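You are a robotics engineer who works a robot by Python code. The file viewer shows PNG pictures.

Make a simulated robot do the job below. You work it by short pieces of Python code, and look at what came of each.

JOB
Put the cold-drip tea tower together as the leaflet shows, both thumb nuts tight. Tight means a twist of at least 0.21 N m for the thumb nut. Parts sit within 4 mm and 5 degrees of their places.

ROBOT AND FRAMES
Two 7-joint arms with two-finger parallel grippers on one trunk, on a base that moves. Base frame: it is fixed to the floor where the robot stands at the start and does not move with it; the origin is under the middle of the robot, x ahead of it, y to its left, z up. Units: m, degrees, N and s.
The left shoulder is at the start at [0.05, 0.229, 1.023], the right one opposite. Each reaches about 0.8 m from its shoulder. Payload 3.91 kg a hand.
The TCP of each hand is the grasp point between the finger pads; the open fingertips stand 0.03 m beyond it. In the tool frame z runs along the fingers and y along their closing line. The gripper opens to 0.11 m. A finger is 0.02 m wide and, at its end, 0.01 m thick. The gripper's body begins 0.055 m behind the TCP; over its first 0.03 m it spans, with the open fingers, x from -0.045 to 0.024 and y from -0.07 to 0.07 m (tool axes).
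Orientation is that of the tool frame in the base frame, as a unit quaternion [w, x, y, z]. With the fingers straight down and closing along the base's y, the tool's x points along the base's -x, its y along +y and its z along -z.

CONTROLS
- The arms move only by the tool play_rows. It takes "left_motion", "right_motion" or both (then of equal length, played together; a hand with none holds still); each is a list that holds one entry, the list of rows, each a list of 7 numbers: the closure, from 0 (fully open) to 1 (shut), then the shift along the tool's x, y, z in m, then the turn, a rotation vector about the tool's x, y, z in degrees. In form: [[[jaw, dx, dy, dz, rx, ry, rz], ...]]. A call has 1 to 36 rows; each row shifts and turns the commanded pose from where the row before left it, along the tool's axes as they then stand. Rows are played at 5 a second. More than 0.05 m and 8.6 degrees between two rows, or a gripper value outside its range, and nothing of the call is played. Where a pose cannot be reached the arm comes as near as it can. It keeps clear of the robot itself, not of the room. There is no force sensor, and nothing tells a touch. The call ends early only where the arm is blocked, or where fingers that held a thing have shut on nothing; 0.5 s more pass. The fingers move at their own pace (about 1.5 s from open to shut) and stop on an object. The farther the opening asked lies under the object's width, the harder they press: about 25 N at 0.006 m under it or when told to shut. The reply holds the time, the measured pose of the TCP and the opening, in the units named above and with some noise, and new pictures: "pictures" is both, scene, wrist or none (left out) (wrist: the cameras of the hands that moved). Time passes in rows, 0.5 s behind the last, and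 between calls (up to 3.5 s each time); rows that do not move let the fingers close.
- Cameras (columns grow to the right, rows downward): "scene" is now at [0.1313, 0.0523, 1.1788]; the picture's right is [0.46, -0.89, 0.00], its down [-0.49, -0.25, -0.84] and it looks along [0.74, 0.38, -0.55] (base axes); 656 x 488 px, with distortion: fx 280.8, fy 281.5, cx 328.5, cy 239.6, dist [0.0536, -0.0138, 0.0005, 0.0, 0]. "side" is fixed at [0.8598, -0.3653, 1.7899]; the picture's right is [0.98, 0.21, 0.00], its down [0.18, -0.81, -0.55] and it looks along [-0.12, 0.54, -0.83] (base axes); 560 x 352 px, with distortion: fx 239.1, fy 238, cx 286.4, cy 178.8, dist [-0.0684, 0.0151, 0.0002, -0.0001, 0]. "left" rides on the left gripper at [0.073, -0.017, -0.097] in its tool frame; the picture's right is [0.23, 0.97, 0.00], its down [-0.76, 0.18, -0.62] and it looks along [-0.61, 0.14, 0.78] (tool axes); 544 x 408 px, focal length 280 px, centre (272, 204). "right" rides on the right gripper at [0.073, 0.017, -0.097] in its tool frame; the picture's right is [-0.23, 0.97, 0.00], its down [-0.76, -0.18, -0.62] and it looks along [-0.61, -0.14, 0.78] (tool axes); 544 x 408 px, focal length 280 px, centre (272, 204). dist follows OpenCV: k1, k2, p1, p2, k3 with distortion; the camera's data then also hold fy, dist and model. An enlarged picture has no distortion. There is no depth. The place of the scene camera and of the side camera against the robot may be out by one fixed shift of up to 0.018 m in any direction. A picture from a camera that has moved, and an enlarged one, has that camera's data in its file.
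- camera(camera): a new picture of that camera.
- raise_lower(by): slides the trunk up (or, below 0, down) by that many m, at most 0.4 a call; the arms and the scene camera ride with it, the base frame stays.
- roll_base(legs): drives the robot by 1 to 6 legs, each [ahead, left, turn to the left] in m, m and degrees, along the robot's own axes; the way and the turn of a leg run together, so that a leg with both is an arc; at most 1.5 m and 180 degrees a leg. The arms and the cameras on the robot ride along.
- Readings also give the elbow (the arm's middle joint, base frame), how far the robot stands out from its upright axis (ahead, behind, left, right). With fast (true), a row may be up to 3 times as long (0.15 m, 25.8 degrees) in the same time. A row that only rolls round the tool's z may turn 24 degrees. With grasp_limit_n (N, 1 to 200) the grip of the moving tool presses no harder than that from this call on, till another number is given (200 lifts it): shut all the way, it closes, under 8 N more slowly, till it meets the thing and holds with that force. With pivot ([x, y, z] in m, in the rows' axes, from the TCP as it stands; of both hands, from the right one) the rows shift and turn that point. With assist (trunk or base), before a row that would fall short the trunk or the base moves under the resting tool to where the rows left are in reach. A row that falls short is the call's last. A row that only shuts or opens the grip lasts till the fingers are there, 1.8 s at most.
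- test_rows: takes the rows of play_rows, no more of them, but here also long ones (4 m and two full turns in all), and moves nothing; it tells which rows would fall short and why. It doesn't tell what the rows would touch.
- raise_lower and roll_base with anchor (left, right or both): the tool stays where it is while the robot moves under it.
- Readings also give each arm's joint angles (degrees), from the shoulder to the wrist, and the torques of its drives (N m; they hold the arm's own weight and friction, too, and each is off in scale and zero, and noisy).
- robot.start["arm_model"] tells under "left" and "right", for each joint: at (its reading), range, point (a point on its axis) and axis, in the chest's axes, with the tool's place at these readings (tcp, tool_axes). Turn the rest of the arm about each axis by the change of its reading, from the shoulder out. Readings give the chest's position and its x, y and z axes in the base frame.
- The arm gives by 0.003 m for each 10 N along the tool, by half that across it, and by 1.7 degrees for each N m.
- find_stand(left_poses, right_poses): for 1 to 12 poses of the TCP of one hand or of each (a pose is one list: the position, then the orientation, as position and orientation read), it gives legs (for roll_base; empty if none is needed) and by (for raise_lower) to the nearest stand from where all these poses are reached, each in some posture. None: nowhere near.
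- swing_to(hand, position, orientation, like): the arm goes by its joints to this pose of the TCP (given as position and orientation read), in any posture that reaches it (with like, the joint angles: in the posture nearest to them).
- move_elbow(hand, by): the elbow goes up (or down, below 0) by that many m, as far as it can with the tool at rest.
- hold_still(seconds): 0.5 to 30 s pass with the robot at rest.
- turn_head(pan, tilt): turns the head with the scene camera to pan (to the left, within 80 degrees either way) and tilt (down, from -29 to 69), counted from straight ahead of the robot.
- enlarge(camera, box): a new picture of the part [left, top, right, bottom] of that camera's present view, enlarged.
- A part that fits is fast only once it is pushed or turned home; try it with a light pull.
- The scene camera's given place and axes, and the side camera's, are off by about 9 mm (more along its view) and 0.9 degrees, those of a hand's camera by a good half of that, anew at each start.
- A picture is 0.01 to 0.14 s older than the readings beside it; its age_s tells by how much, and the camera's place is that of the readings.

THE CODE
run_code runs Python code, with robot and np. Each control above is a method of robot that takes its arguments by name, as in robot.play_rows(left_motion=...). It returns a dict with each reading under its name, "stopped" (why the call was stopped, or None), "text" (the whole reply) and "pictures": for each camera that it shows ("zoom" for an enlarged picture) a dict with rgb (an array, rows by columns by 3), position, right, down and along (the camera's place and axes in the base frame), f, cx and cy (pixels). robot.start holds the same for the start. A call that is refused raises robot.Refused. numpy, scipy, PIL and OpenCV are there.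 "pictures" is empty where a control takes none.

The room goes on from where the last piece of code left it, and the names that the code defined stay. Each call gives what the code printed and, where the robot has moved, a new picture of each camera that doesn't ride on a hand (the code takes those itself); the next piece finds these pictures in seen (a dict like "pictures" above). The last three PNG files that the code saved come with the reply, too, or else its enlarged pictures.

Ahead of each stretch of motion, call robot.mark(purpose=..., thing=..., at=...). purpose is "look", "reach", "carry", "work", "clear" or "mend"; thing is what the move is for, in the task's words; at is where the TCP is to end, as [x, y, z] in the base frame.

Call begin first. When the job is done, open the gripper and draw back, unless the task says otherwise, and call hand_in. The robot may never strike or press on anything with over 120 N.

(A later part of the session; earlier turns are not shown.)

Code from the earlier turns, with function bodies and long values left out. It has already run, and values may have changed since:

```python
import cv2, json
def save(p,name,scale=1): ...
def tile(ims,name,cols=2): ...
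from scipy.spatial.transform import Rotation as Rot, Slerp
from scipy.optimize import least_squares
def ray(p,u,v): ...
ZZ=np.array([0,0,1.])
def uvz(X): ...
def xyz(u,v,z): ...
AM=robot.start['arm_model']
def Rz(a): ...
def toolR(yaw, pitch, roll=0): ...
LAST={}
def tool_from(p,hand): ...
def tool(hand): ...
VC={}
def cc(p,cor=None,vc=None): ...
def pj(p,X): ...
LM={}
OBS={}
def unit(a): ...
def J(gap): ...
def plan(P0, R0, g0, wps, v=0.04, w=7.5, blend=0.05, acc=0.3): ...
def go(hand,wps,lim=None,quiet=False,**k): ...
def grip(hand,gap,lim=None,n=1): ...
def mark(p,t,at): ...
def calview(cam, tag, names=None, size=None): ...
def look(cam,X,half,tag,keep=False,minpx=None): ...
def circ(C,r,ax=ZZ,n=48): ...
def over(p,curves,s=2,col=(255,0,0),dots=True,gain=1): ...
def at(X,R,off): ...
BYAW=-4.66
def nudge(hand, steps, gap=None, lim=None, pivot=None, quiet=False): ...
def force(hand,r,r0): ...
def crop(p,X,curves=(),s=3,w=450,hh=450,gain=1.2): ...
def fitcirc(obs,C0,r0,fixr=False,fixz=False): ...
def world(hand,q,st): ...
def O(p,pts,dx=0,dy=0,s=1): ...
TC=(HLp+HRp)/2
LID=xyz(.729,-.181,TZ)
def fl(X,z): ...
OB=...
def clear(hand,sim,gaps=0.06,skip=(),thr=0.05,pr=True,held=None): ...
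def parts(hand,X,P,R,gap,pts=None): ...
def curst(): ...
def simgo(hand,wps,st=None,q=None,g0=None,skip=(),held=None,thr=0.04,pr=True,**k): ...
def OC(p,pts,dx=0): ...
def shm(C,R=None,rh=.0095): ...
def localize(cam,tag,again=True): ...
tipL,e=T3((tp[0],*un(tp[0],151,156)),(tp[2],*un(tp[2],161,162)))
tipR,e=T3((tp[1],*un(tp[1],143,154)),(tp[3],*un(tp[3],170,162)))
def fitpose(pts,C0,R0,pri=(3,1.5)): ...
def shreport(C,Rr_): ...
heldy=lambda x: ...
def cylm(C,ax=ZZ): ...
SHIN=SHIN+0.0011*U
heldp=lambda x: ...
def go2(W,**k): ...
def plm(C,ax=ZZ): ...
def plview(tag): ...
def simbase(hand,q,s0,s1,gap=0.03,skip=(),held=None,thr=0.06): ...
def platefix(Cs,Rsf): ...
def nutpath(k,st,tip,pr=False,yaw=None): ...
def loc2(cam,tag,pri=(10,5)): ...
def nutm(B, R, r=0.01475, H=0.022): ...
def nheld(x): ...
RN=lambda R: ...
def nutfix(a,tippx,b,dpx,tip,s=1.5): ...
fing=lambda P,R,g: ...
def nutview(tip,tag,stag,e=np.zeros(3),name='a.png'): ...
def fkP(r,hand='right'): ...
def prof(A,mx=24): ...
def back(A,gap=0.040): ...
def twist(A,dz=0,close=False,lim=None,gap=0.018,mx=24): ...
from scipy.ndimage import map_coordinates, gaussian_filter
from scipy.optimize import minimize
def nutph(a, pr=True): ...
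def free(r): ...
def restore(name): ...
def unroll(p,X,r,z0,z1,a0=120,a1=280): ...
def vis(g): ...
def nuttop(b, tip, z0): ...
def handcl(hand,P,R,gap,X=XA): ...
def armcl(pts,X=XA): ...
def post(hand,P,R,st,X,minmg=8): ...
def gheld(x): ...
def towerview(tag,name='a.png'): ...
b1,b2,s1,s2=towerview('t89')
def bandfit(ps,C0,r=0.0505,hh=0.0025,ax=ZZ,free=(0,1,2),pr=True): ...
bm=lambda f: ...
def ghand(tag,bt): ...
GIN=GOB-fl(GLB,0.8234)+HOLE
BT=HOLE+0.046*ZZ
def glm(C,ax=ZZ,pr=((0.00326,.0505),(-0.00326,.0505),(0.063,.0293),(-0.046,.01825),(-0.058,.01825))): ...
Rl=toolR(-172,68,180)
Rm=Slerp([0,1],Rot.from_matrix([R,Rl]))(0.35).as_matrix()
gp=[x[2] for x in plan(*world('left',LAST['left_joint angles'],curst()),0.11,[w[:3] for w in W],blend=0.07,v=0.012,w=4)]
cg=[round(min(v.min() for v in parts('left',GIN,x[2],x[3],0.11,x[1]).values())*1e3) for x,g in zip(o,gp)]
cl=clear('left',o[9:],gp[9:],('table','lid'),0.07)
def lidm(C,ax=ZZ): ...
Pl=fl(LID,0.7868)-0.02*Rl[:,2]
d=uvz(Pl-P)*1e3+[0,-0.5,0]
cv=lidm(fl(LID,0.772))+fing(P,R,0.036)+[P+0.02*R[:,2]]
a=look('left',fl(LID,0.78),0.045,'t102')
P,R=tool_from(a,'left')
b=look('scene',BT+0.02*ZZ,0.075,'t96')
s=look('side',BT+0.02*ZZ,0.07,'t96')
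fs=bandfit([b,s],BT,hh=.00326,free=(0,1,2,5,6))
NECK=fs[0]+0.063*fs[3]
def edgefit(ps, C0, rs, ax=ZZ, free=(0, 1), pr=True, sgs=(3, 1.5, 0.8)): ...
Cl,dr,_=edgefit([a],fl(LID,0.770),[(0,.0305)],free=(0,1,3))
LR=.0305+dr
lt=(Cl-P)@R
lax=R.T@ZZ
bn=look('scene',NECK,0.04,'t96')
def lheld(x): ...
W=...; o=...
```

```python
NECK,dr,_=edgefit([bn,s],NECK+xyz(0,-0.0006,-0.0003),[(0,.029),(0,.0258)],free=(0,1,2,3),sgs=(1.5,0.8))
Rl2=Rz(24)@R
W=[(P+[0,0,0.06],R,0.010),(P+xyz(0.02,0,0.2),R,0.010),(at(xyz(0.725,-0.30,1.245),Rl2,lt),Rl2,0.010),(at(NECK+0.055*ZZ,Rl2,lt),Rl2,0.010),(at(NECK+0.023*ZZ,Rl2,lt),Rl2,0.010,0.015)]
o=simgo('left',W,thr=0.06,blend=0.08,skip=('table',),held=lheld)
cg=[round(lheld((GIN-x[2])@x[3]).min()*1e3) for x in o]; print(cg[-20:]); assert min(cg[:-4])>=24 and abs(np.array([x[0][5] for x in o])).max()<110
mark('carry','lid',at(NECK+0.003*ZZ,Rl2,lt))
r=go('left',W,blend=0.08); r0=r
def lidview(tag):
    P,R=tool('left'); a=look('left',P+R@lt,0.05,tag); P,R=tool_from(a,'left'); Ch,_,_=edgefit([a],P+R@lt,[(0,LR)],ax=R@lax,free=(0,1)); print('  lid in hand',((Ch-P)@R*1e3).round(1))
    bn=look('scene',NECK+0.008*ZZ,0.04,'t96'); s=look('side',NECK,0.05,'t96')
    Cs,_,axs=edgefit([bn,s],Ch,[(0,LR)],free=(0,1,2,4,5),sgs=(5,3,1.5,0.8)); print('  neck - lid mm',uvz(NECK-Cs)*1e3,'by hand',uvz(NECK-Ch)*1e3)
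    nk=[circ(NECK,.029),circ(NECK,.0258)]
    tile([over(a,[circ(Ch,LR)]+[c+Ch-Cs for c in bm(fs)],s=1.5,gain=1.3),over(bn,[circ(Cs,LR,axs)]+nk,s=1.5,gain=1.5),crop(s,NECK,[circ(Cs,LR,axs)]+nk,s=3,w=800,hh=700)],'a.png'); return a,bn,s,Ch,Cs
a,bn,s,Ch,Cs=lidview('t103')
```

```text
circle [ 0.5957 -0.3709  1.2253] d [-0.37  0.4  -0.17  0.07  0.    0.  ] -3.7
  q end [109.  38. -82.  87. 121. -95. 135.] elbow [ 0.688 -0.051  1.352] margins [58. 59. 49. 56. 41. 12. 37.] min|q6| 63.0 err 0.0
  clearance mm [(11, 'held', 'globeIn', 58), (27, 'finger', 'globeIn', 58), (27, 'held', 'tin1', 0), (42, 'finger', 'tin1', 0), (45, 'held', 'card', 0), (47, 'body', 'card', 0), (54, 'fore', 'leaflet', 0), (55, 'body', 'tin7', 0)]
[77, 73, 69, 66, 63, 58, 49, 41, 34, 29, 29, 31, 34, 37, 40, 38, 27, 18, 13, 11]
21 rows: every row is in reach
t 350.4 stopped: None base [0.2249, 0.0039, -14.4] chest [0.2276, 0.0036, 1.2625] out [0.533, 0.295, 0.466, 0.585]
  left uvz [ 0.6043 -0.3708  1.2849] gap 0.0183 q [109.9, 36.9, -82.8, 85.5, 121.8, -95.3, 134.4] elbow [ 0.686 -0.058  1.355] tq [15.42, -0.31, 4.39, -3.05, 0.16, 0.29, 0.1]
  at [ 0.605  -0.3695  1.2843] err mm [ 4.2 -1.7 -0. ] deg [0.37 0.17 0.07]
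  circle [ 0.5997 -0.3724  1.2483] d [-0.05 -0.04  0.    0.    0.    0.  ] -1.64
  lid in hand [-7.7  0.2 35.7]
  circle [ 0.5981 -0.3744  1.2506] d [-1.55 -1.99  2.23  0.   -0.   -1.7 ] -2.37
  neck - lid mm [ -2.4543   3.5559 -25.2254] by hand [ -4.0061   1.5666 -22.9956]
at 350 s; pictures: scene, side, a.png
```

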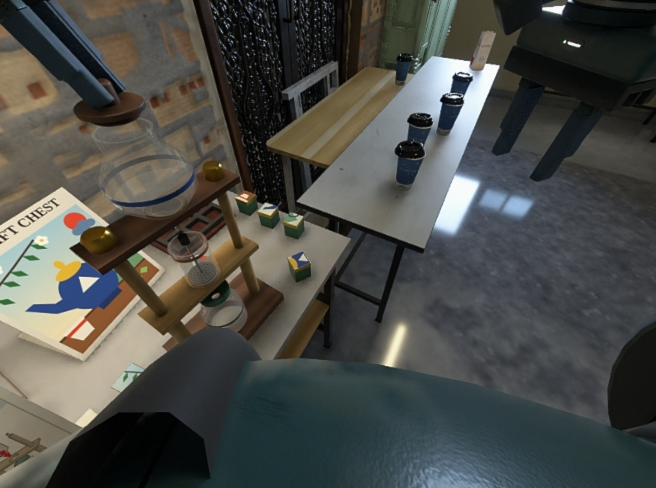

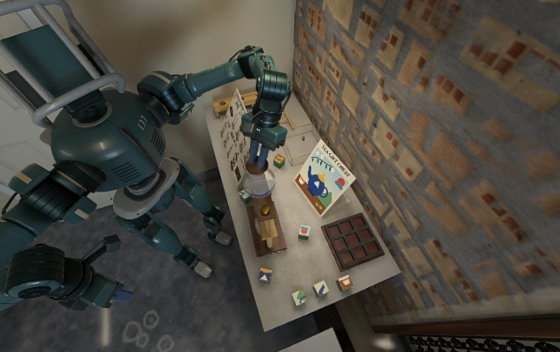

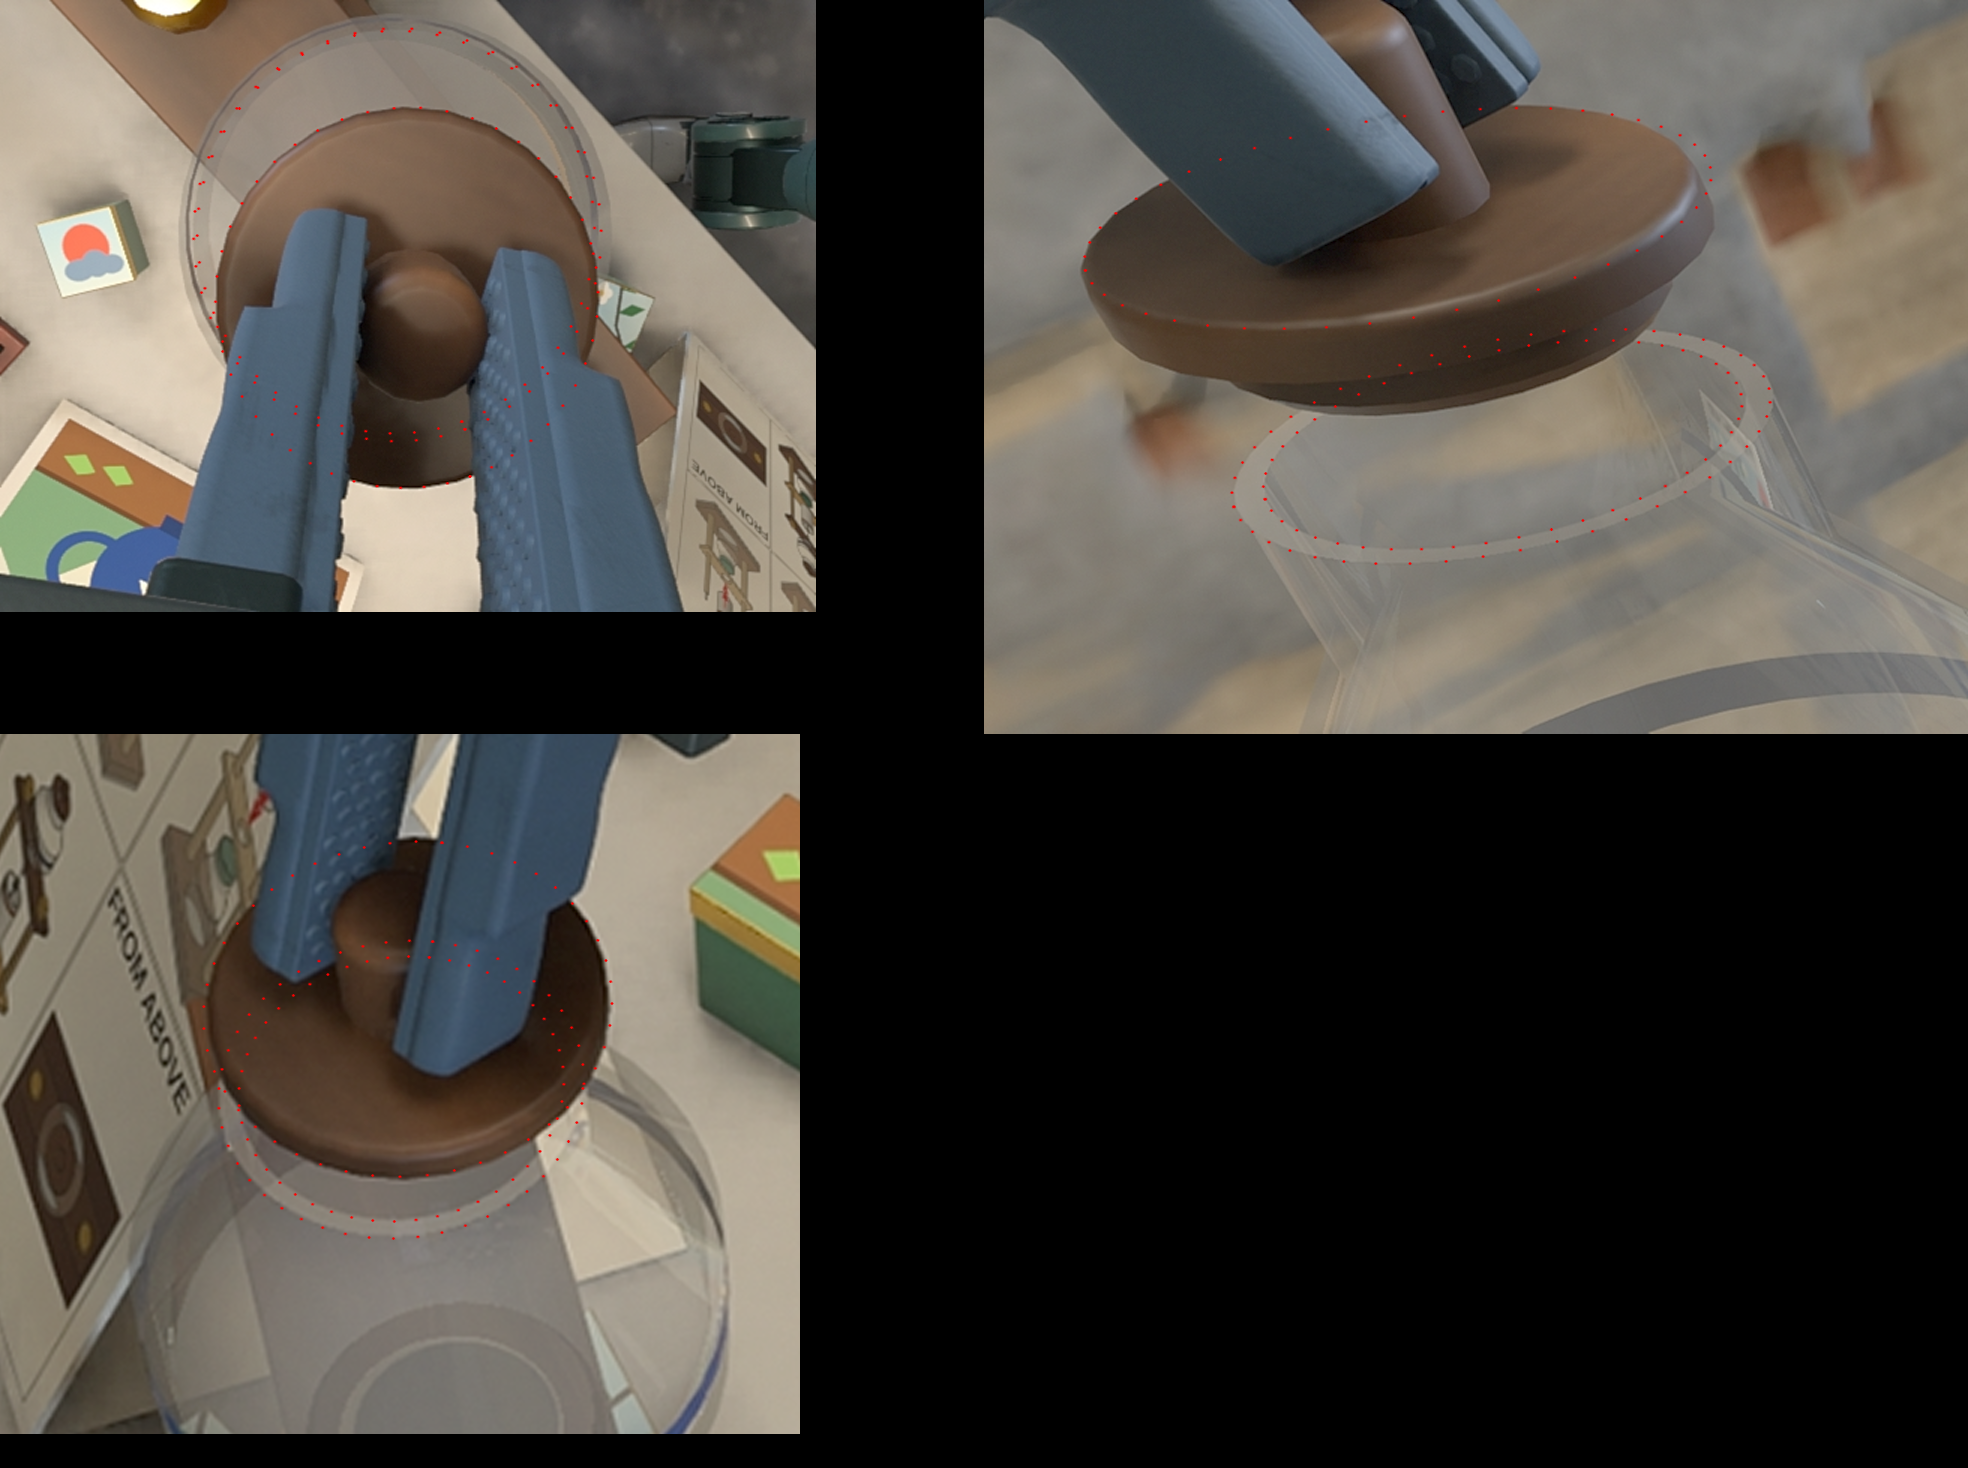

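```python
def lidfit(top,bot,plug,C0,shape=None):
    rs=[[ray(cc(p),u,v) for p,u,v in o_] for o_ in(top,bot,plug)]
    def f(x):
        C=C0+xyz(*x[:3])/1e3; a_=unit(ZZ+xyz(x[3],x[4],0)*np.pi/180); e=[]
        for rr,(dz,r_) in zip(rs,((0,x[5]),(-x[6],x[5]),(-x[7],x[8]))):
            Cc=C+dz/1e3*a_
            e+=[(np.linalg.norm(o_+d_*((Cc-o_)@a_)/(d_@a_)-Cc)*1e3-r_)*abs(d_[2])**.5 for o_,d_ in rr]
        return np.r_[e,x[3:5]*0.1,(x[5:]-([31,4.5,11.5,23.5] if shape is None else shape))*(0.02 if shape is None else 5)]
    s_=least_squares(f,[0,0,0,0,0,31,4.5,11.5,23.5]); C=C0+xyz(*s_.x[:3])/1e3; print('tilt',s_.x[3:5].round(2),'shape',s_.x[5:].round(2),'rms',np.std(s_.fun[:-6]).round(2),'neck - lid',(uvz(NECK-C)*1e3).round(2)); return C,s_.x
top=O(bn,[(1090,240),(1125,205),(1160,184),(1540,106),(1600,109),(1660,127),(1690,156)],dx=984,s=1.5)+OC(s,[(u,v-734) for u,v in[(416,838),(245,912),(215,970),(575,902),(603,960)]])
bot=O(bn,[(1115,337),(1160,362),(1230,379),(1300,383),(1400,371),(1500,347),(1600,313),(1680,272),(1708,240)],dx=984,s=1.5)+OC(s,[(u,v-734) for u,v in[(240,1108),(300,1156),(400,1178),(500,1158),(570,1110),(603,1048)]])
plug=O(bn,[(1260,397),(1320,412),(1390,415),(1480,402),(1560,377),(1630,342),(1662,312)],dx=984,s=1.5)
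CL,xl=lidfit(top,bot,plug,Cs)
Cb,dr,_=edgefit([a],fs[0]+0.0195*ZZ+Ch-Cs,[(0,.05)],free=(0,1)); print('by hand camera',uvz(Cb-Ch)*1e3)
```

```text
tilt [ 0.33 -0.25] shape [30.67  5.42 13.3  22.55] rms 0.23 neck - lid [ -2.93   2.22 -25.66]
  circle [ 0.5968 -0.3713  1.1801] d [-0.44 -2.51  0.    0.    0.    0.  ] -0.76
by hand camera [ -2.9112   1.1886 -68.2557]
at 350 s; pictures: none, as the robot has not moved
```

```python
r=nudge('left',[(-2.9,1.9,-5,1),(0,0,-4,1)]); r0=r
C2=CL+xyz(-2.9,1.9,-9)/1e3
lm=lambda C:[circ(C,xl[5]/1e3),circ(C-xl[6]/1e3*ZZ,xl[5]/1e3),circ(C-xl[7]/1e3*ZZ,xl[8]/1e3)]
bn=look('scene',NECK+0.008*ZZ,0.04,'t96'); s=look('side',NECK,0.05,'t96'); a=look('left',NECK,0.05,'t104'); P,R=tool_from(a,'left'); Ch=P+R@lt
Cb,dr,_=edgefit([a],Ch+xyz(0,0,-0.0593),[(0,.05)],free=(0,1)); print('by hand camera',uvz(Cb-Ch)*1e3)
tile([over(bn,lm(C2),s=1.5,gain=1.5),crop(s,NECK,lm(C2)[:2],s=3,w=800,hh=700),over(a,[circ(Cb,.05),circ(Ch,LR)],s=1.5)],'a.png')
```

```text
t 351.3 stopped: None base [0.2249, 0.0039, -14.4] chest [0.2277, 0.0036, 1.2625] out [0.529, 0.295, 0.469, 0.585]
  left uvz [ 0.6012 -0.3685  1.274 ] gap 0.0183 q [109.1, 37.7, -83.0, 87.4, 121.3, -94.2, 135.0] elbow [ 0.689 -0.052  1.347] tq [15.23, 0.08, 4.21, -2.52, 0.06, 0.48, 0.13]
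  moved mm [-3.5  0.9 -8.8] deg [ 0.14 -0.01  0.02] now [ 0.6015 -0.3685  1.2755]
  circle [ 0.5973 -0.3657  1.1802] d [1.04 5.71 0.   0.   0.   0.  ] -0.76
by hand camera [  1.0418   5.7066 -59.3   ]
at 351 s; pictures: scene, side, a.png
```

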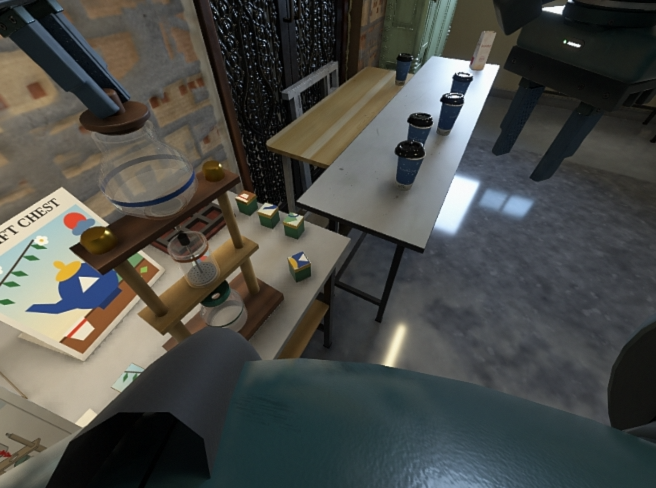

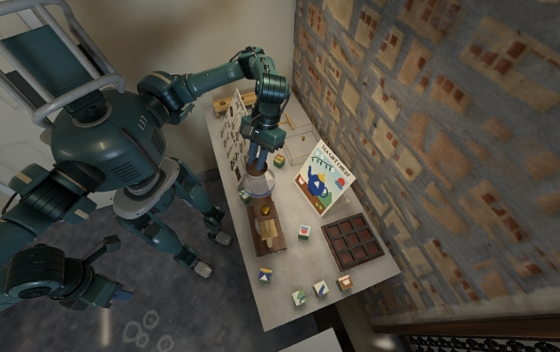

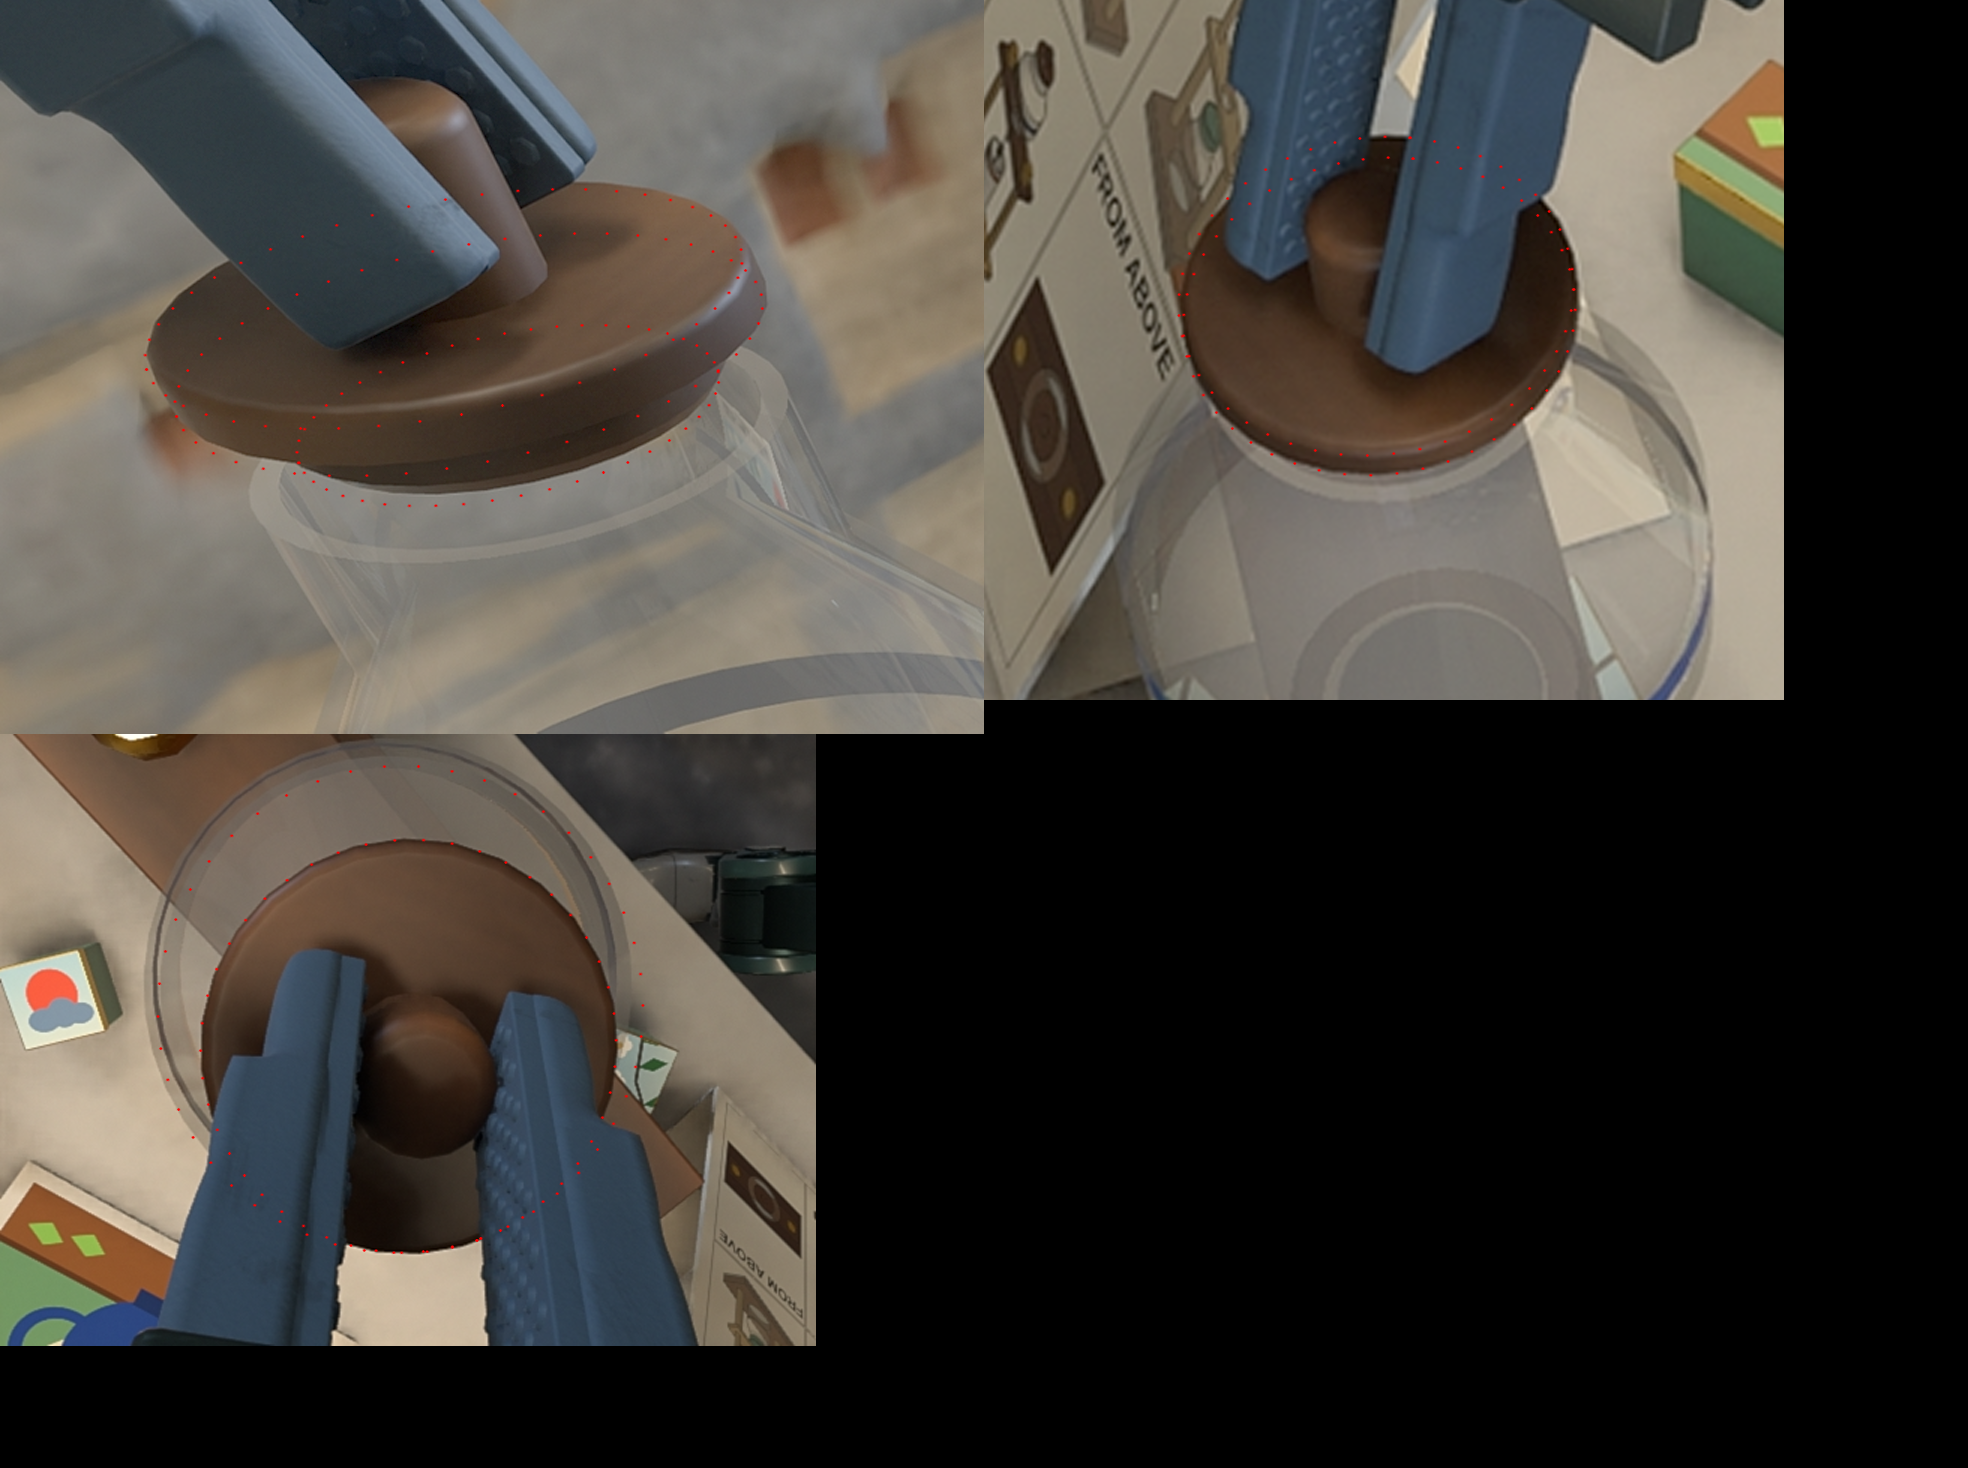

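```python
Cb,_=fitcirc(O(a,[(157,980),(200,841),(300,757),(390,743),(500,775),(580,852),(618,960),(174,1060)],dy=734,s=1.5),fl(Ch,Ch[2]-0.079),.0505,fixz=True); d=uvz(Cb-Ch)*1e3; print(d)
assert np.hypot(d[0],d[1])<1.6
r=nudge('left',[(d[0]/2,d[1]/2,-3,1),(0,0,-6,2),(0,0,-3,2)]); force('left',r,r0)
C3=NECK+0.0058*ZZ
bn=look('scene',NECK+0.0*ZZ,0.04,'t96'); s=look('side',NECK,0.05,'t96')
tile([over(bn,lm(C3)[:2],s=1.5,gain=1.5),crop(s,NECK,lm(C3)[:2],s=3,w=800,hh=700)],'a.png')
```

```text
circle [ 0.595  -0.3701  1.1605] d mm [-1.26  1.3   0.  ] r 51.07 rms 0.32
[ -1.2602   1.2951 -79.    ]
Traceback (most recent call last):
  File "code159", line 3, in <module>
    assert np.hypot(d[0],d[1])<1.6
           ^^^^^^^^^^^^^^^^^^^^^^^
AssertionError
at 351 s; pictures: none, as the robot has not moved
```

```python
r=nudge('left',[(-0.5,0.55,-3,1),(0,0,-6,2),(0,0,-3,2)]); force('left',r,r0)
C3=NECK+0.0058*ZZ
bn=look('scene',NECK+0.0*ZZ,0.04,'t96'); s=look('side',NECK,0.05,'t96')
tile([over(bn,lm(C3)[:2],s=1.5,gain=1.5),crop(s,NECK,lm(C3)[:2],s=3,w=800,hh=700)],'a.png')
```

```text
t 352.5 stopped: None base [0.2249, 0.0039, -14.4] chest [0.2267, 0.005, 1.2636] out [0.528, 0.295, 0.472, 0.585]
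  left uvz [ 0.5988 -0.3666  1.2646] gap 0.0183 q [108.0, 38.4, -83.2, 89.1, 120.4, -92.8, 135.1] elbow [ 0.694 -0.051  1.343] tq [14.18, -0.04, 3.54, -1.59, 0.1, 0.29, 0.12]
  moved mm [ -1.6   1.1 -11.3] deg [-0.39 -0.07  0.11] now [ 0.5999 -0.3674  1.2642]
  hand pushes (N, uvz) [-1.7  1.9 -3. ] twist [-0.27 -0.13  0.11]
at 353 s; pictures: scene, side, a.png
```

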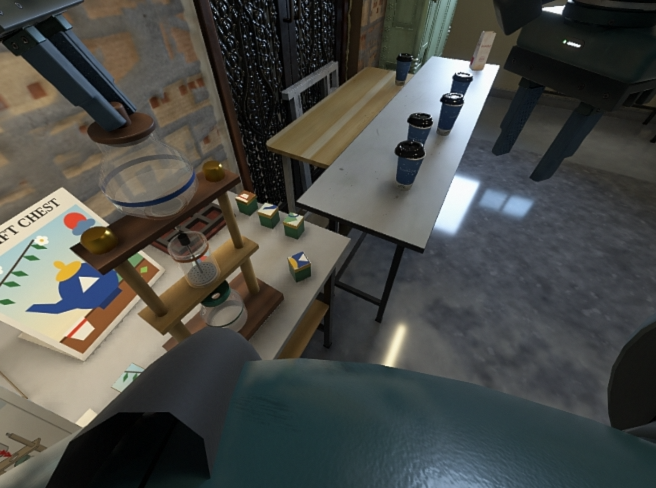

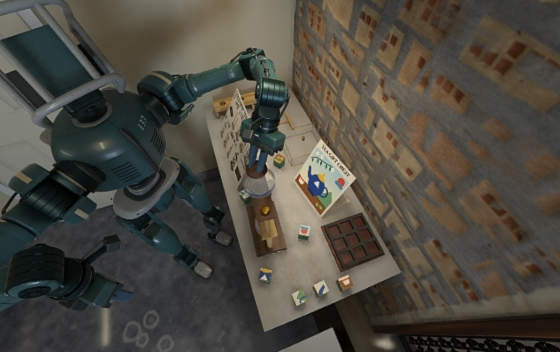

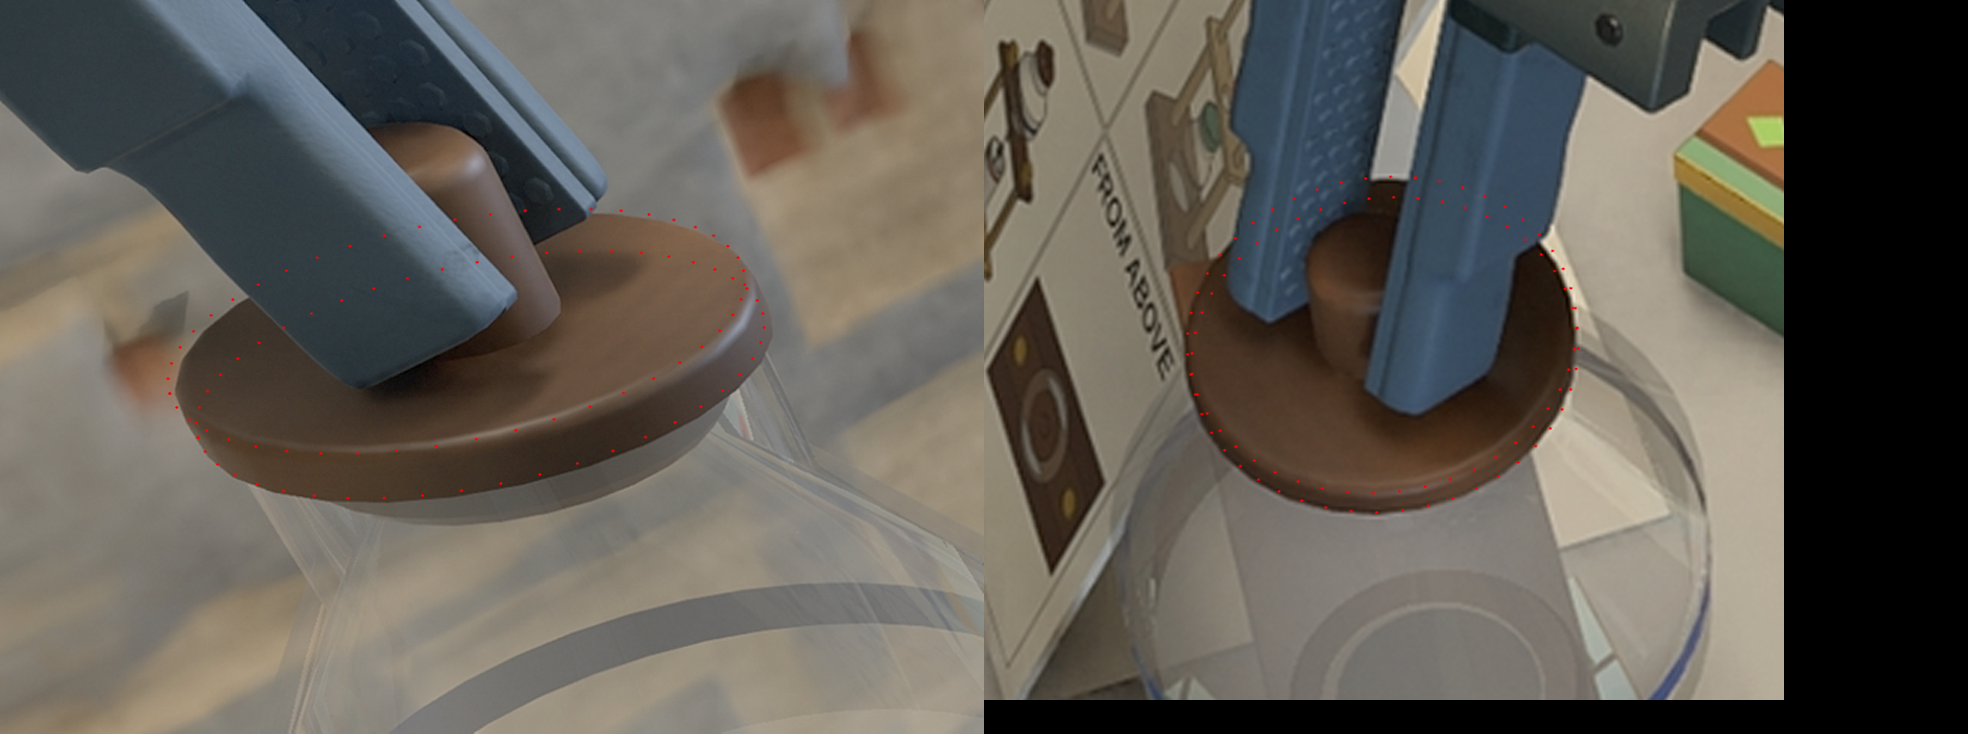

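```python
P,R=tool('left'); Re=toolR(-90,85,0)@Rz(0); Re=Slerp([0,1],Rot.from_matrix([R,toolR(-20,70)]))(0.7).as_matrix()
OB['lidIn']=np.concatenate([circ(NECK+z*ZZ,r_) for z,r_ in((0,.031),(.006,.031),(.006,.02),(.015,.01),(.028,.01))])
W=[(P-0.05*R[:,2],R,0.045),(xyz(0.64,-0.15,1.30),Re,0.08)]
o=simgo('left',W,g0=0.045,blend=0.02,thr=0.05); assert abs(np.array([x[0][5] for x in o])).max()<112
mark('clear','lid',W[-1][0])
r=grip('left',0.045)
r=go('left',W,blend=0.02)
robot.hold_still(seconds=2)
localize('scene','t105'); VC['scene','t105']=loc2('scene','t105',pri=(8,1))
b=look('scene',BT+0.02*ZZ,0.085,'t105'); s=look('side',BT+0.0*ZZ,0.10,'t105')
fs=bandfit([b,s],BT,hh=.00326,free=(0,1,2,5,6)); print('globe - base centre mm',uvz(fs[0]-TC)[:2]*1e3)
b2=look('scene',fl(TC,0.95),0.17,'t105'); s2=look('side',fl(TC,0.85),0.17,'t105')
cv=bm(fs)+lm(NECK+0.0058*ZZ)[:1]+[fl(tipL,1.139),fl(tipR,1.1386)]; cv2_=shm(SHIN,Rz(32+BYAW+90))[:4]
tile([over(b,cv,s=1.5,gain=1.2),over(b2,cv2_,s=1.5,gain=1.2),over(s,cv,s=1.5),over(s2,cv2_,s=1.5)],'a.png')
```

```text
q end [ 121.   68.  -77.  119.  114. -115.   99.] elbow [0.676 0.118 1.336] margins [49. 61. 64. 25. 41.  0. 37.] min|q6| 93.0 err 0.0026
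  clearance mm [(4, 'finger', 'lidIn', 0), (9, 'finger', 'globeIn', 0)]
Traceback (most recent call last):
  File "code161", line 5, in <module>
    o=simgo('left',W,g0=0.045,blend=0.02,thr=0.05); assert abs(np.array([x[0][5] for x in o])).max()<112
                                                           ^^^^^^^^^^^^^^^^^^^^^^^^^^^^^^^^^^^^^^^^^^^^^
AssertionError
at 353 s; pictures: none, as the robot has not moved
```

```python
Re=toolR(-75,55,60) if 0 else None
best=None
for yw in(-120,-90,-60):
  for pit in(50,60):
    z=toolR(yw,pit)[:,2]; Re=Rot.align_vectors([z],[R[:,2]])[0].as_matrix()@R
    W=[(P-0.05*R[:,2],R,0.045),(xyz(0.65,-0.19,1.29),Re,0.08)]
    o=simgo('left',W,g0=0.045,blend=0.02,thr=0.05,pr=False); Q=np.array([x[0] for x in o]); rg=np.array(AM['left']['range']); mg=np.minimum(Q-rg[:,0],rg[:,1]-Q).min()
    cl=clear('left',o[6:],0.08,(),0.1,False); print(yw,pit,mg.round(),cl[:2],Q[-1].round())
    if cl[0][0]>=22 and (best is None or mg>best[0]+0.5): best=(mg,W)
W=best[1]; assert best[0]>8
mark('clear','lid',W[-1][0])
r=grip('left',0.045)
r=go('left',W,blend=0.02)
robot.hold_still(seconds=2)
localize('scene','t105'); VC['scene','t105']=loc2('scene','t105',pri=(8,1))
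b=look('scene',BT+0.02*ZZ,0.085,'t105'); s=look('side',BT+0.0*ZZ,0.10,'t105')
fs=bandfit([b,s],BT,hh=.00326,free=(0,1,2,5,6)); print('globe - base centre mm',uvz(fs[0]-TC)[:2]*1e3)
b2=look('scene',fl(TC,0.95),0.17,'t105'); s2=look('side',fl(TC,0.85),0.17,'t105')
cv=bm(fs)+lm(NECK+0.0058*ZZ)[:1]+[fl(tipL,1.139),fl(tipR,1.1386)]; cvb=shm(SHIN,Rz(32+BYAW+90))[:4]
tile([over(b,cv,s=1.5,gain=1.2),over(b2,cvb,s=1.5,gain=1.2),over(s,cv,s=1.5),over(s2,cvb,s=1.5)],'a.png')
```

```text
-120 50 17.0 [(39, 'finger', 'lidIn', 1), (54, 'finger', 'globeIn', 0)] [107.  81. -74. 113. 130. -85. 123.]
-120 60 17.0 [(38, 'finger', 'lidIn', 1), (54, 'finger', 'globeIn', 0)] [111.  76. -76. 112. 125. -93. 127.]
-90 50 17.0 [(40, 'finger', 'lidIn', 0), (56, 'finger', 'globeIn', 0)] [112.  86. -75. 125. 113. -79. 131.]
-90 60 17.0 [(39, 'finger', 'lidIn', 1), (55, 'finger', 'globeIn', 0)] [115.  79. -76. 121. 113. -89. 133.]
-60 50 10.0 [(41, 'finger', 'lidIn', 0), (57, 'finger', 'globeIn', 0)] [119.  81. -78. 134.  96. -86. 142.]
-60 60 16.0 [(40, 'finger', 'lidIn', 0), (56, 'finger', 'globeIn', 0)] [120.  76. -79. 128. 102. -94. 140.]
t 353.3 stopped: None base [0.2249, 0.0039, -14.4] chest [0.2269, 0.0048, 1.2635] out [0.528, 0.295, 0.472, 0.585]
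  left uvz [ 0.5987 -0.3666  1.2643] gap 0.045 q [107.9, 38.5, -83.2, 89.2, 120.4, -92.7, 135.2] elbow [ 0.694 -0.051  1.343] tq [14.09, -0.41, 3.42, -2.37, 0.06, 0.25, 0.09]
9 rows: every row is in reach
t 355.6 stopped: None base [0.2249, 0.0039, -14.4] chest [0.2271, 0.0046, 1.2632] out [0.424, 0.295, 0.595, 0.585]
  left uvz [ 0.652  -0.1898  1.2894] gap 0.0786 q [106.0, 81.1, -73.3, 112.2, 129.7, -86.0, 122.9] elbow [0.659 0.172 1.285] tq [7.79, -0.64, 4.15, -2.34, 0.31, 0.65, 0.12]
  at [ 0.6524 -0.1907  1.2894] err mm [ 2.4 -0.7 -0.6] deg [ 0.23  0.16 -0.21]
('scene', 't105') 8; 
scene median image offset mm [-7.55  0.53] spread [2.8  0.63]
view fix [-1.91 -3.59 -2.18] [-1.99  0.08  0.3 ] rms 0.14
8 view fix [-2.11 -4.01 -2.25] [-1.68  0.05  0.79] rms 0.14 sd [0.49 1.02 0.56 0.93 0.85 0.87]
  band [ 0.5957 -0.3707  1.1629] d [ 1.18  0.11 -0.56  0.    0.    0.46  0.22] r 50.5 hh 3.26 -188.1
globe - base centre mm [2.062  0.0207]
at 358 s; pictures: scene, side, a.png
```

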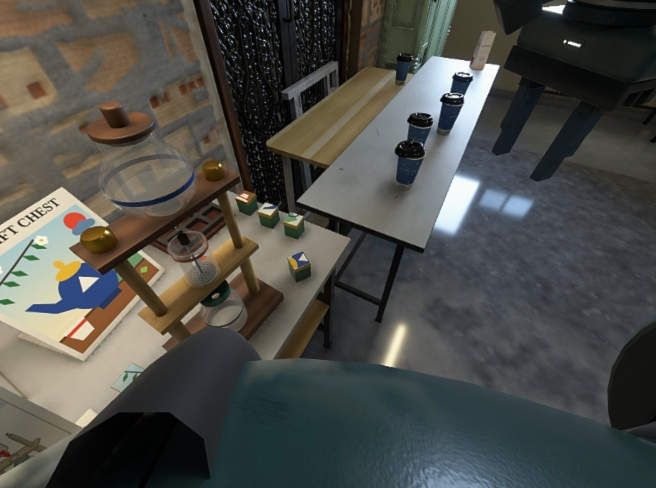

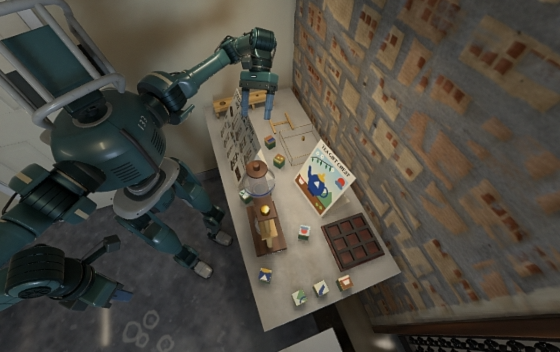

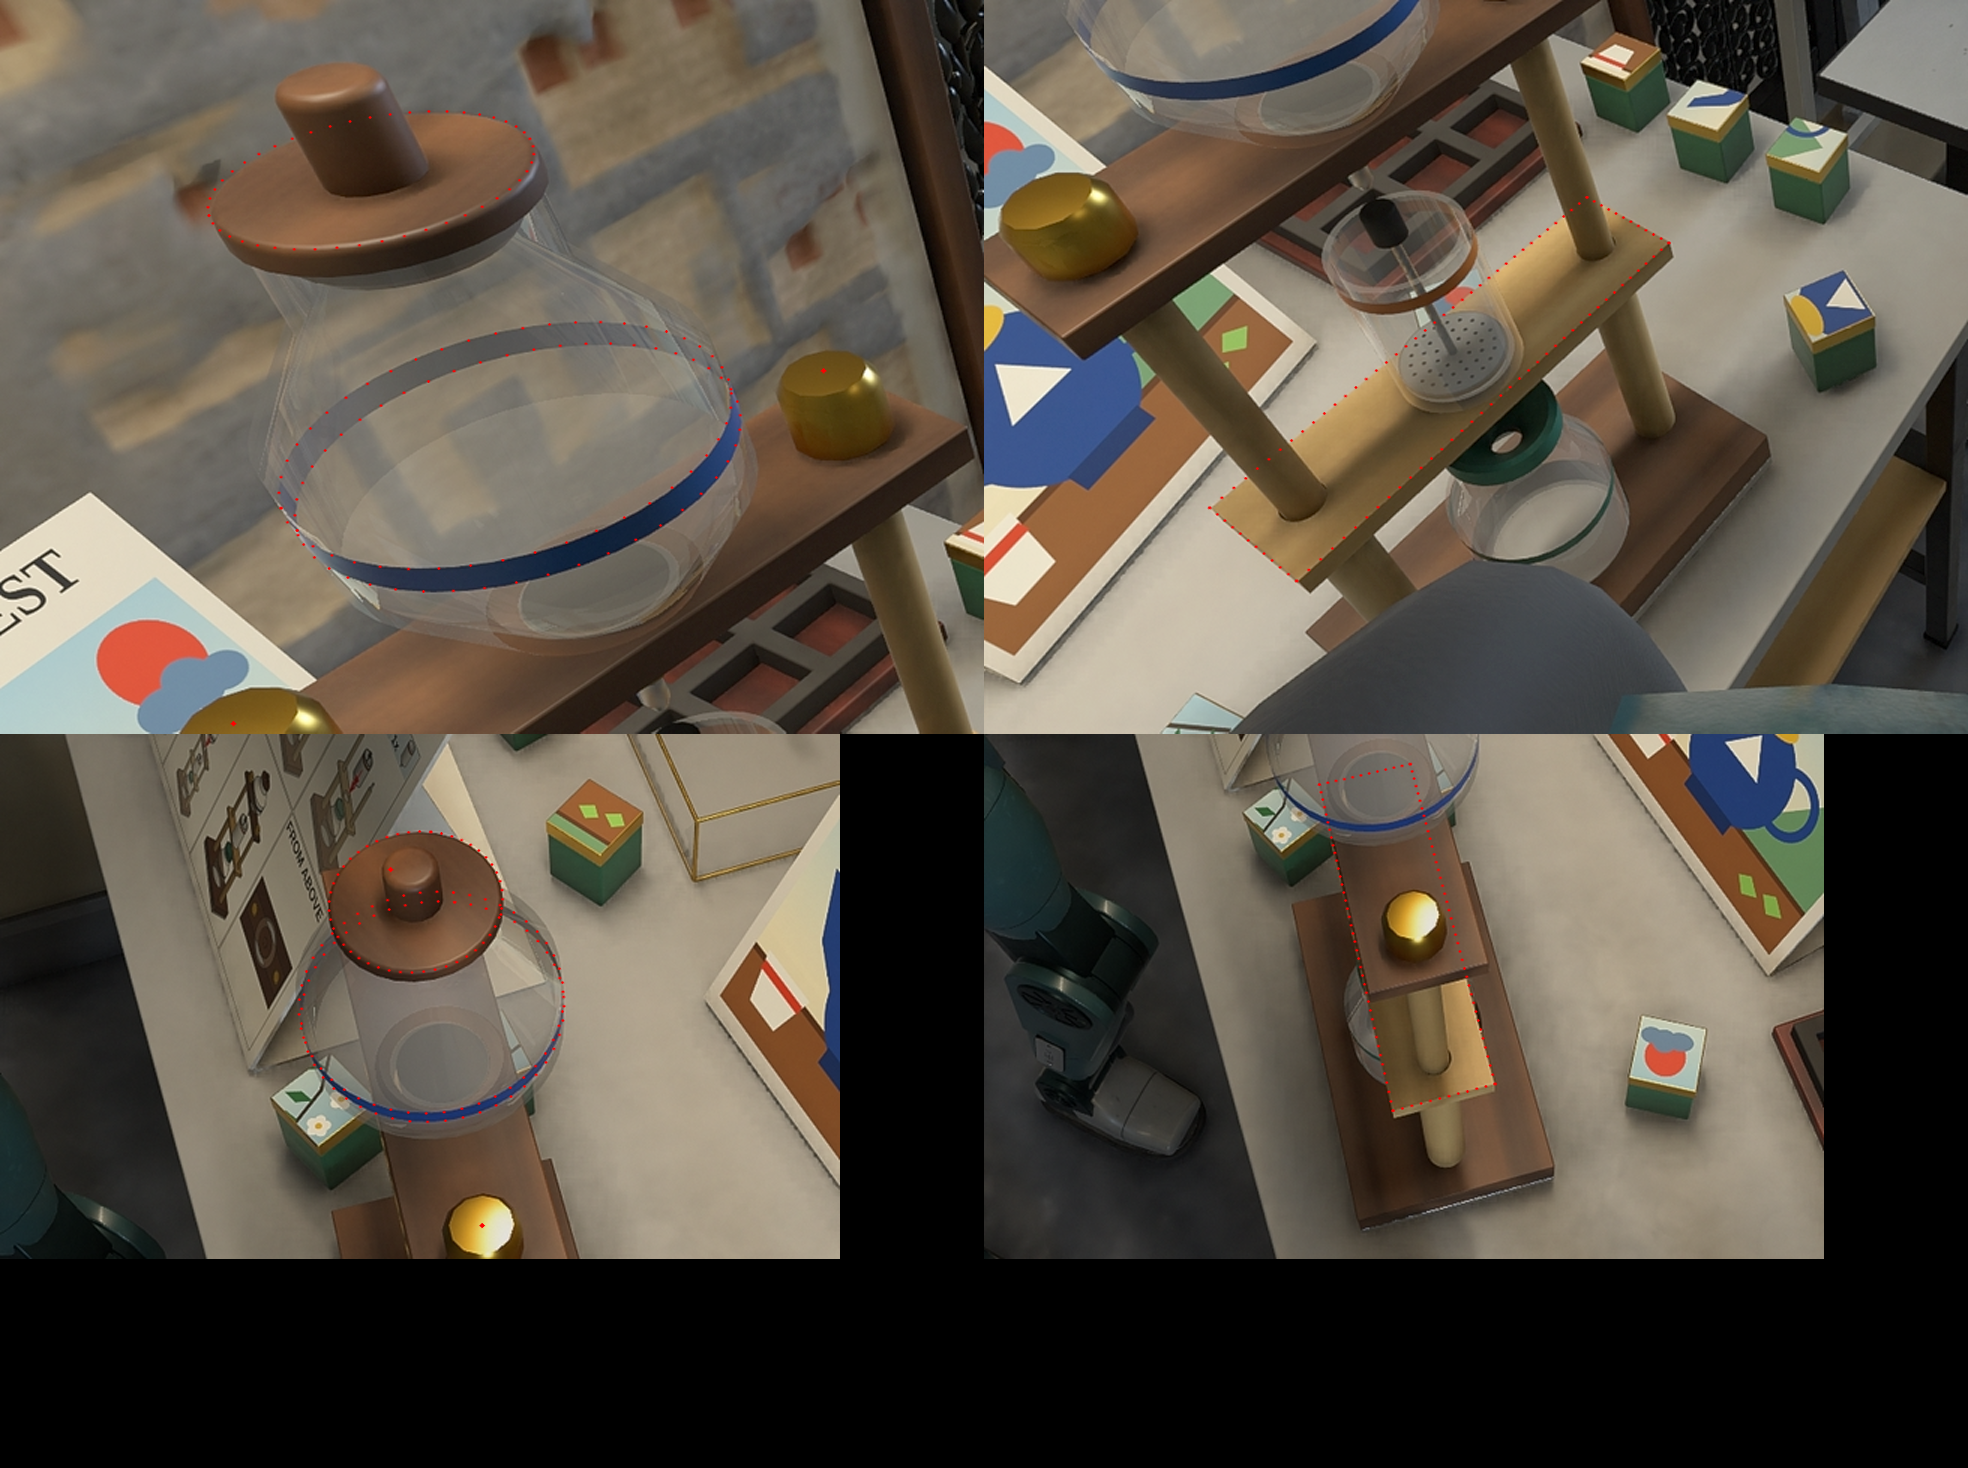

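```python
s0=robot.start['pictures']['side']['rgb']; s1=robot.camera(camera='side')['pictures']['side']['rgb']
f=lambda im:cv2.resize(im[70:345,195:410],None,fx=4,fy=4,interpolation=cv2.INTER_CUBIC)
tile([f(s0),f(s1)],'a.png')
calview('side','t106')
e=[(k[0],round(float(np.linalg.norm(np.array(o[1:3])-pj(cc(o[0]),LM[k[0]]))/o[0]['f']*np.linalg.norm(LM[k[0]]-o[0]['position'])*1e3),1)) for k,o in OBS.items() if k[1]==('side','t106')]; print(e)
p=robot.camera(camera='left')['pictures']['left']; save(p,'b.png',2)
nl=look('scene',tipL,0.03,'t105'); nr=look('scene',tipR,0.03,'t105'); nuttop(nl,tipL,1.139); nuttop(nr,tipR,1.139)
```

```text
('side', 't106') 29; 
side median image offset mm [-0.43 -0.34] spread [0.12 0.13]
[('lf01', 0.6), ('lf02', 0.8), ('lf03', 0.5), ('lf11', 0.6), ('lf12', 0.5), ('lf13', 0.4), ('lf20', 0.6), ('lf21', 0.6), ('lf22', 0.5), ('lf23', 0.3), ('lf30', 0.6), ('lf31', 0.5), ('lf32', 0.6), ('lf33', 0.5), ('lf40', 0.3), ('lf41', 0.6), ('lf43', 0.6), ('cd0', 0.6), ('cd1', 0.6), ('cd2', 0.6), ('cd3', 0.5), ('cd4', 0.5), ('cd5', 0.7), ('tin2', 0.5), ('tin3', 0.4), ('tin4', 0.5), ('tin5', 0.4), ('tin6', 0.5), ('tin7', 1.0)]
  nut top z 1.1382 dv -0.67 turn 2.4 -2.02
  nut top z 1.1378 dv 0.0 turn -2.0 -1.39
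at 358 s; pictures: a.png, b.png
```

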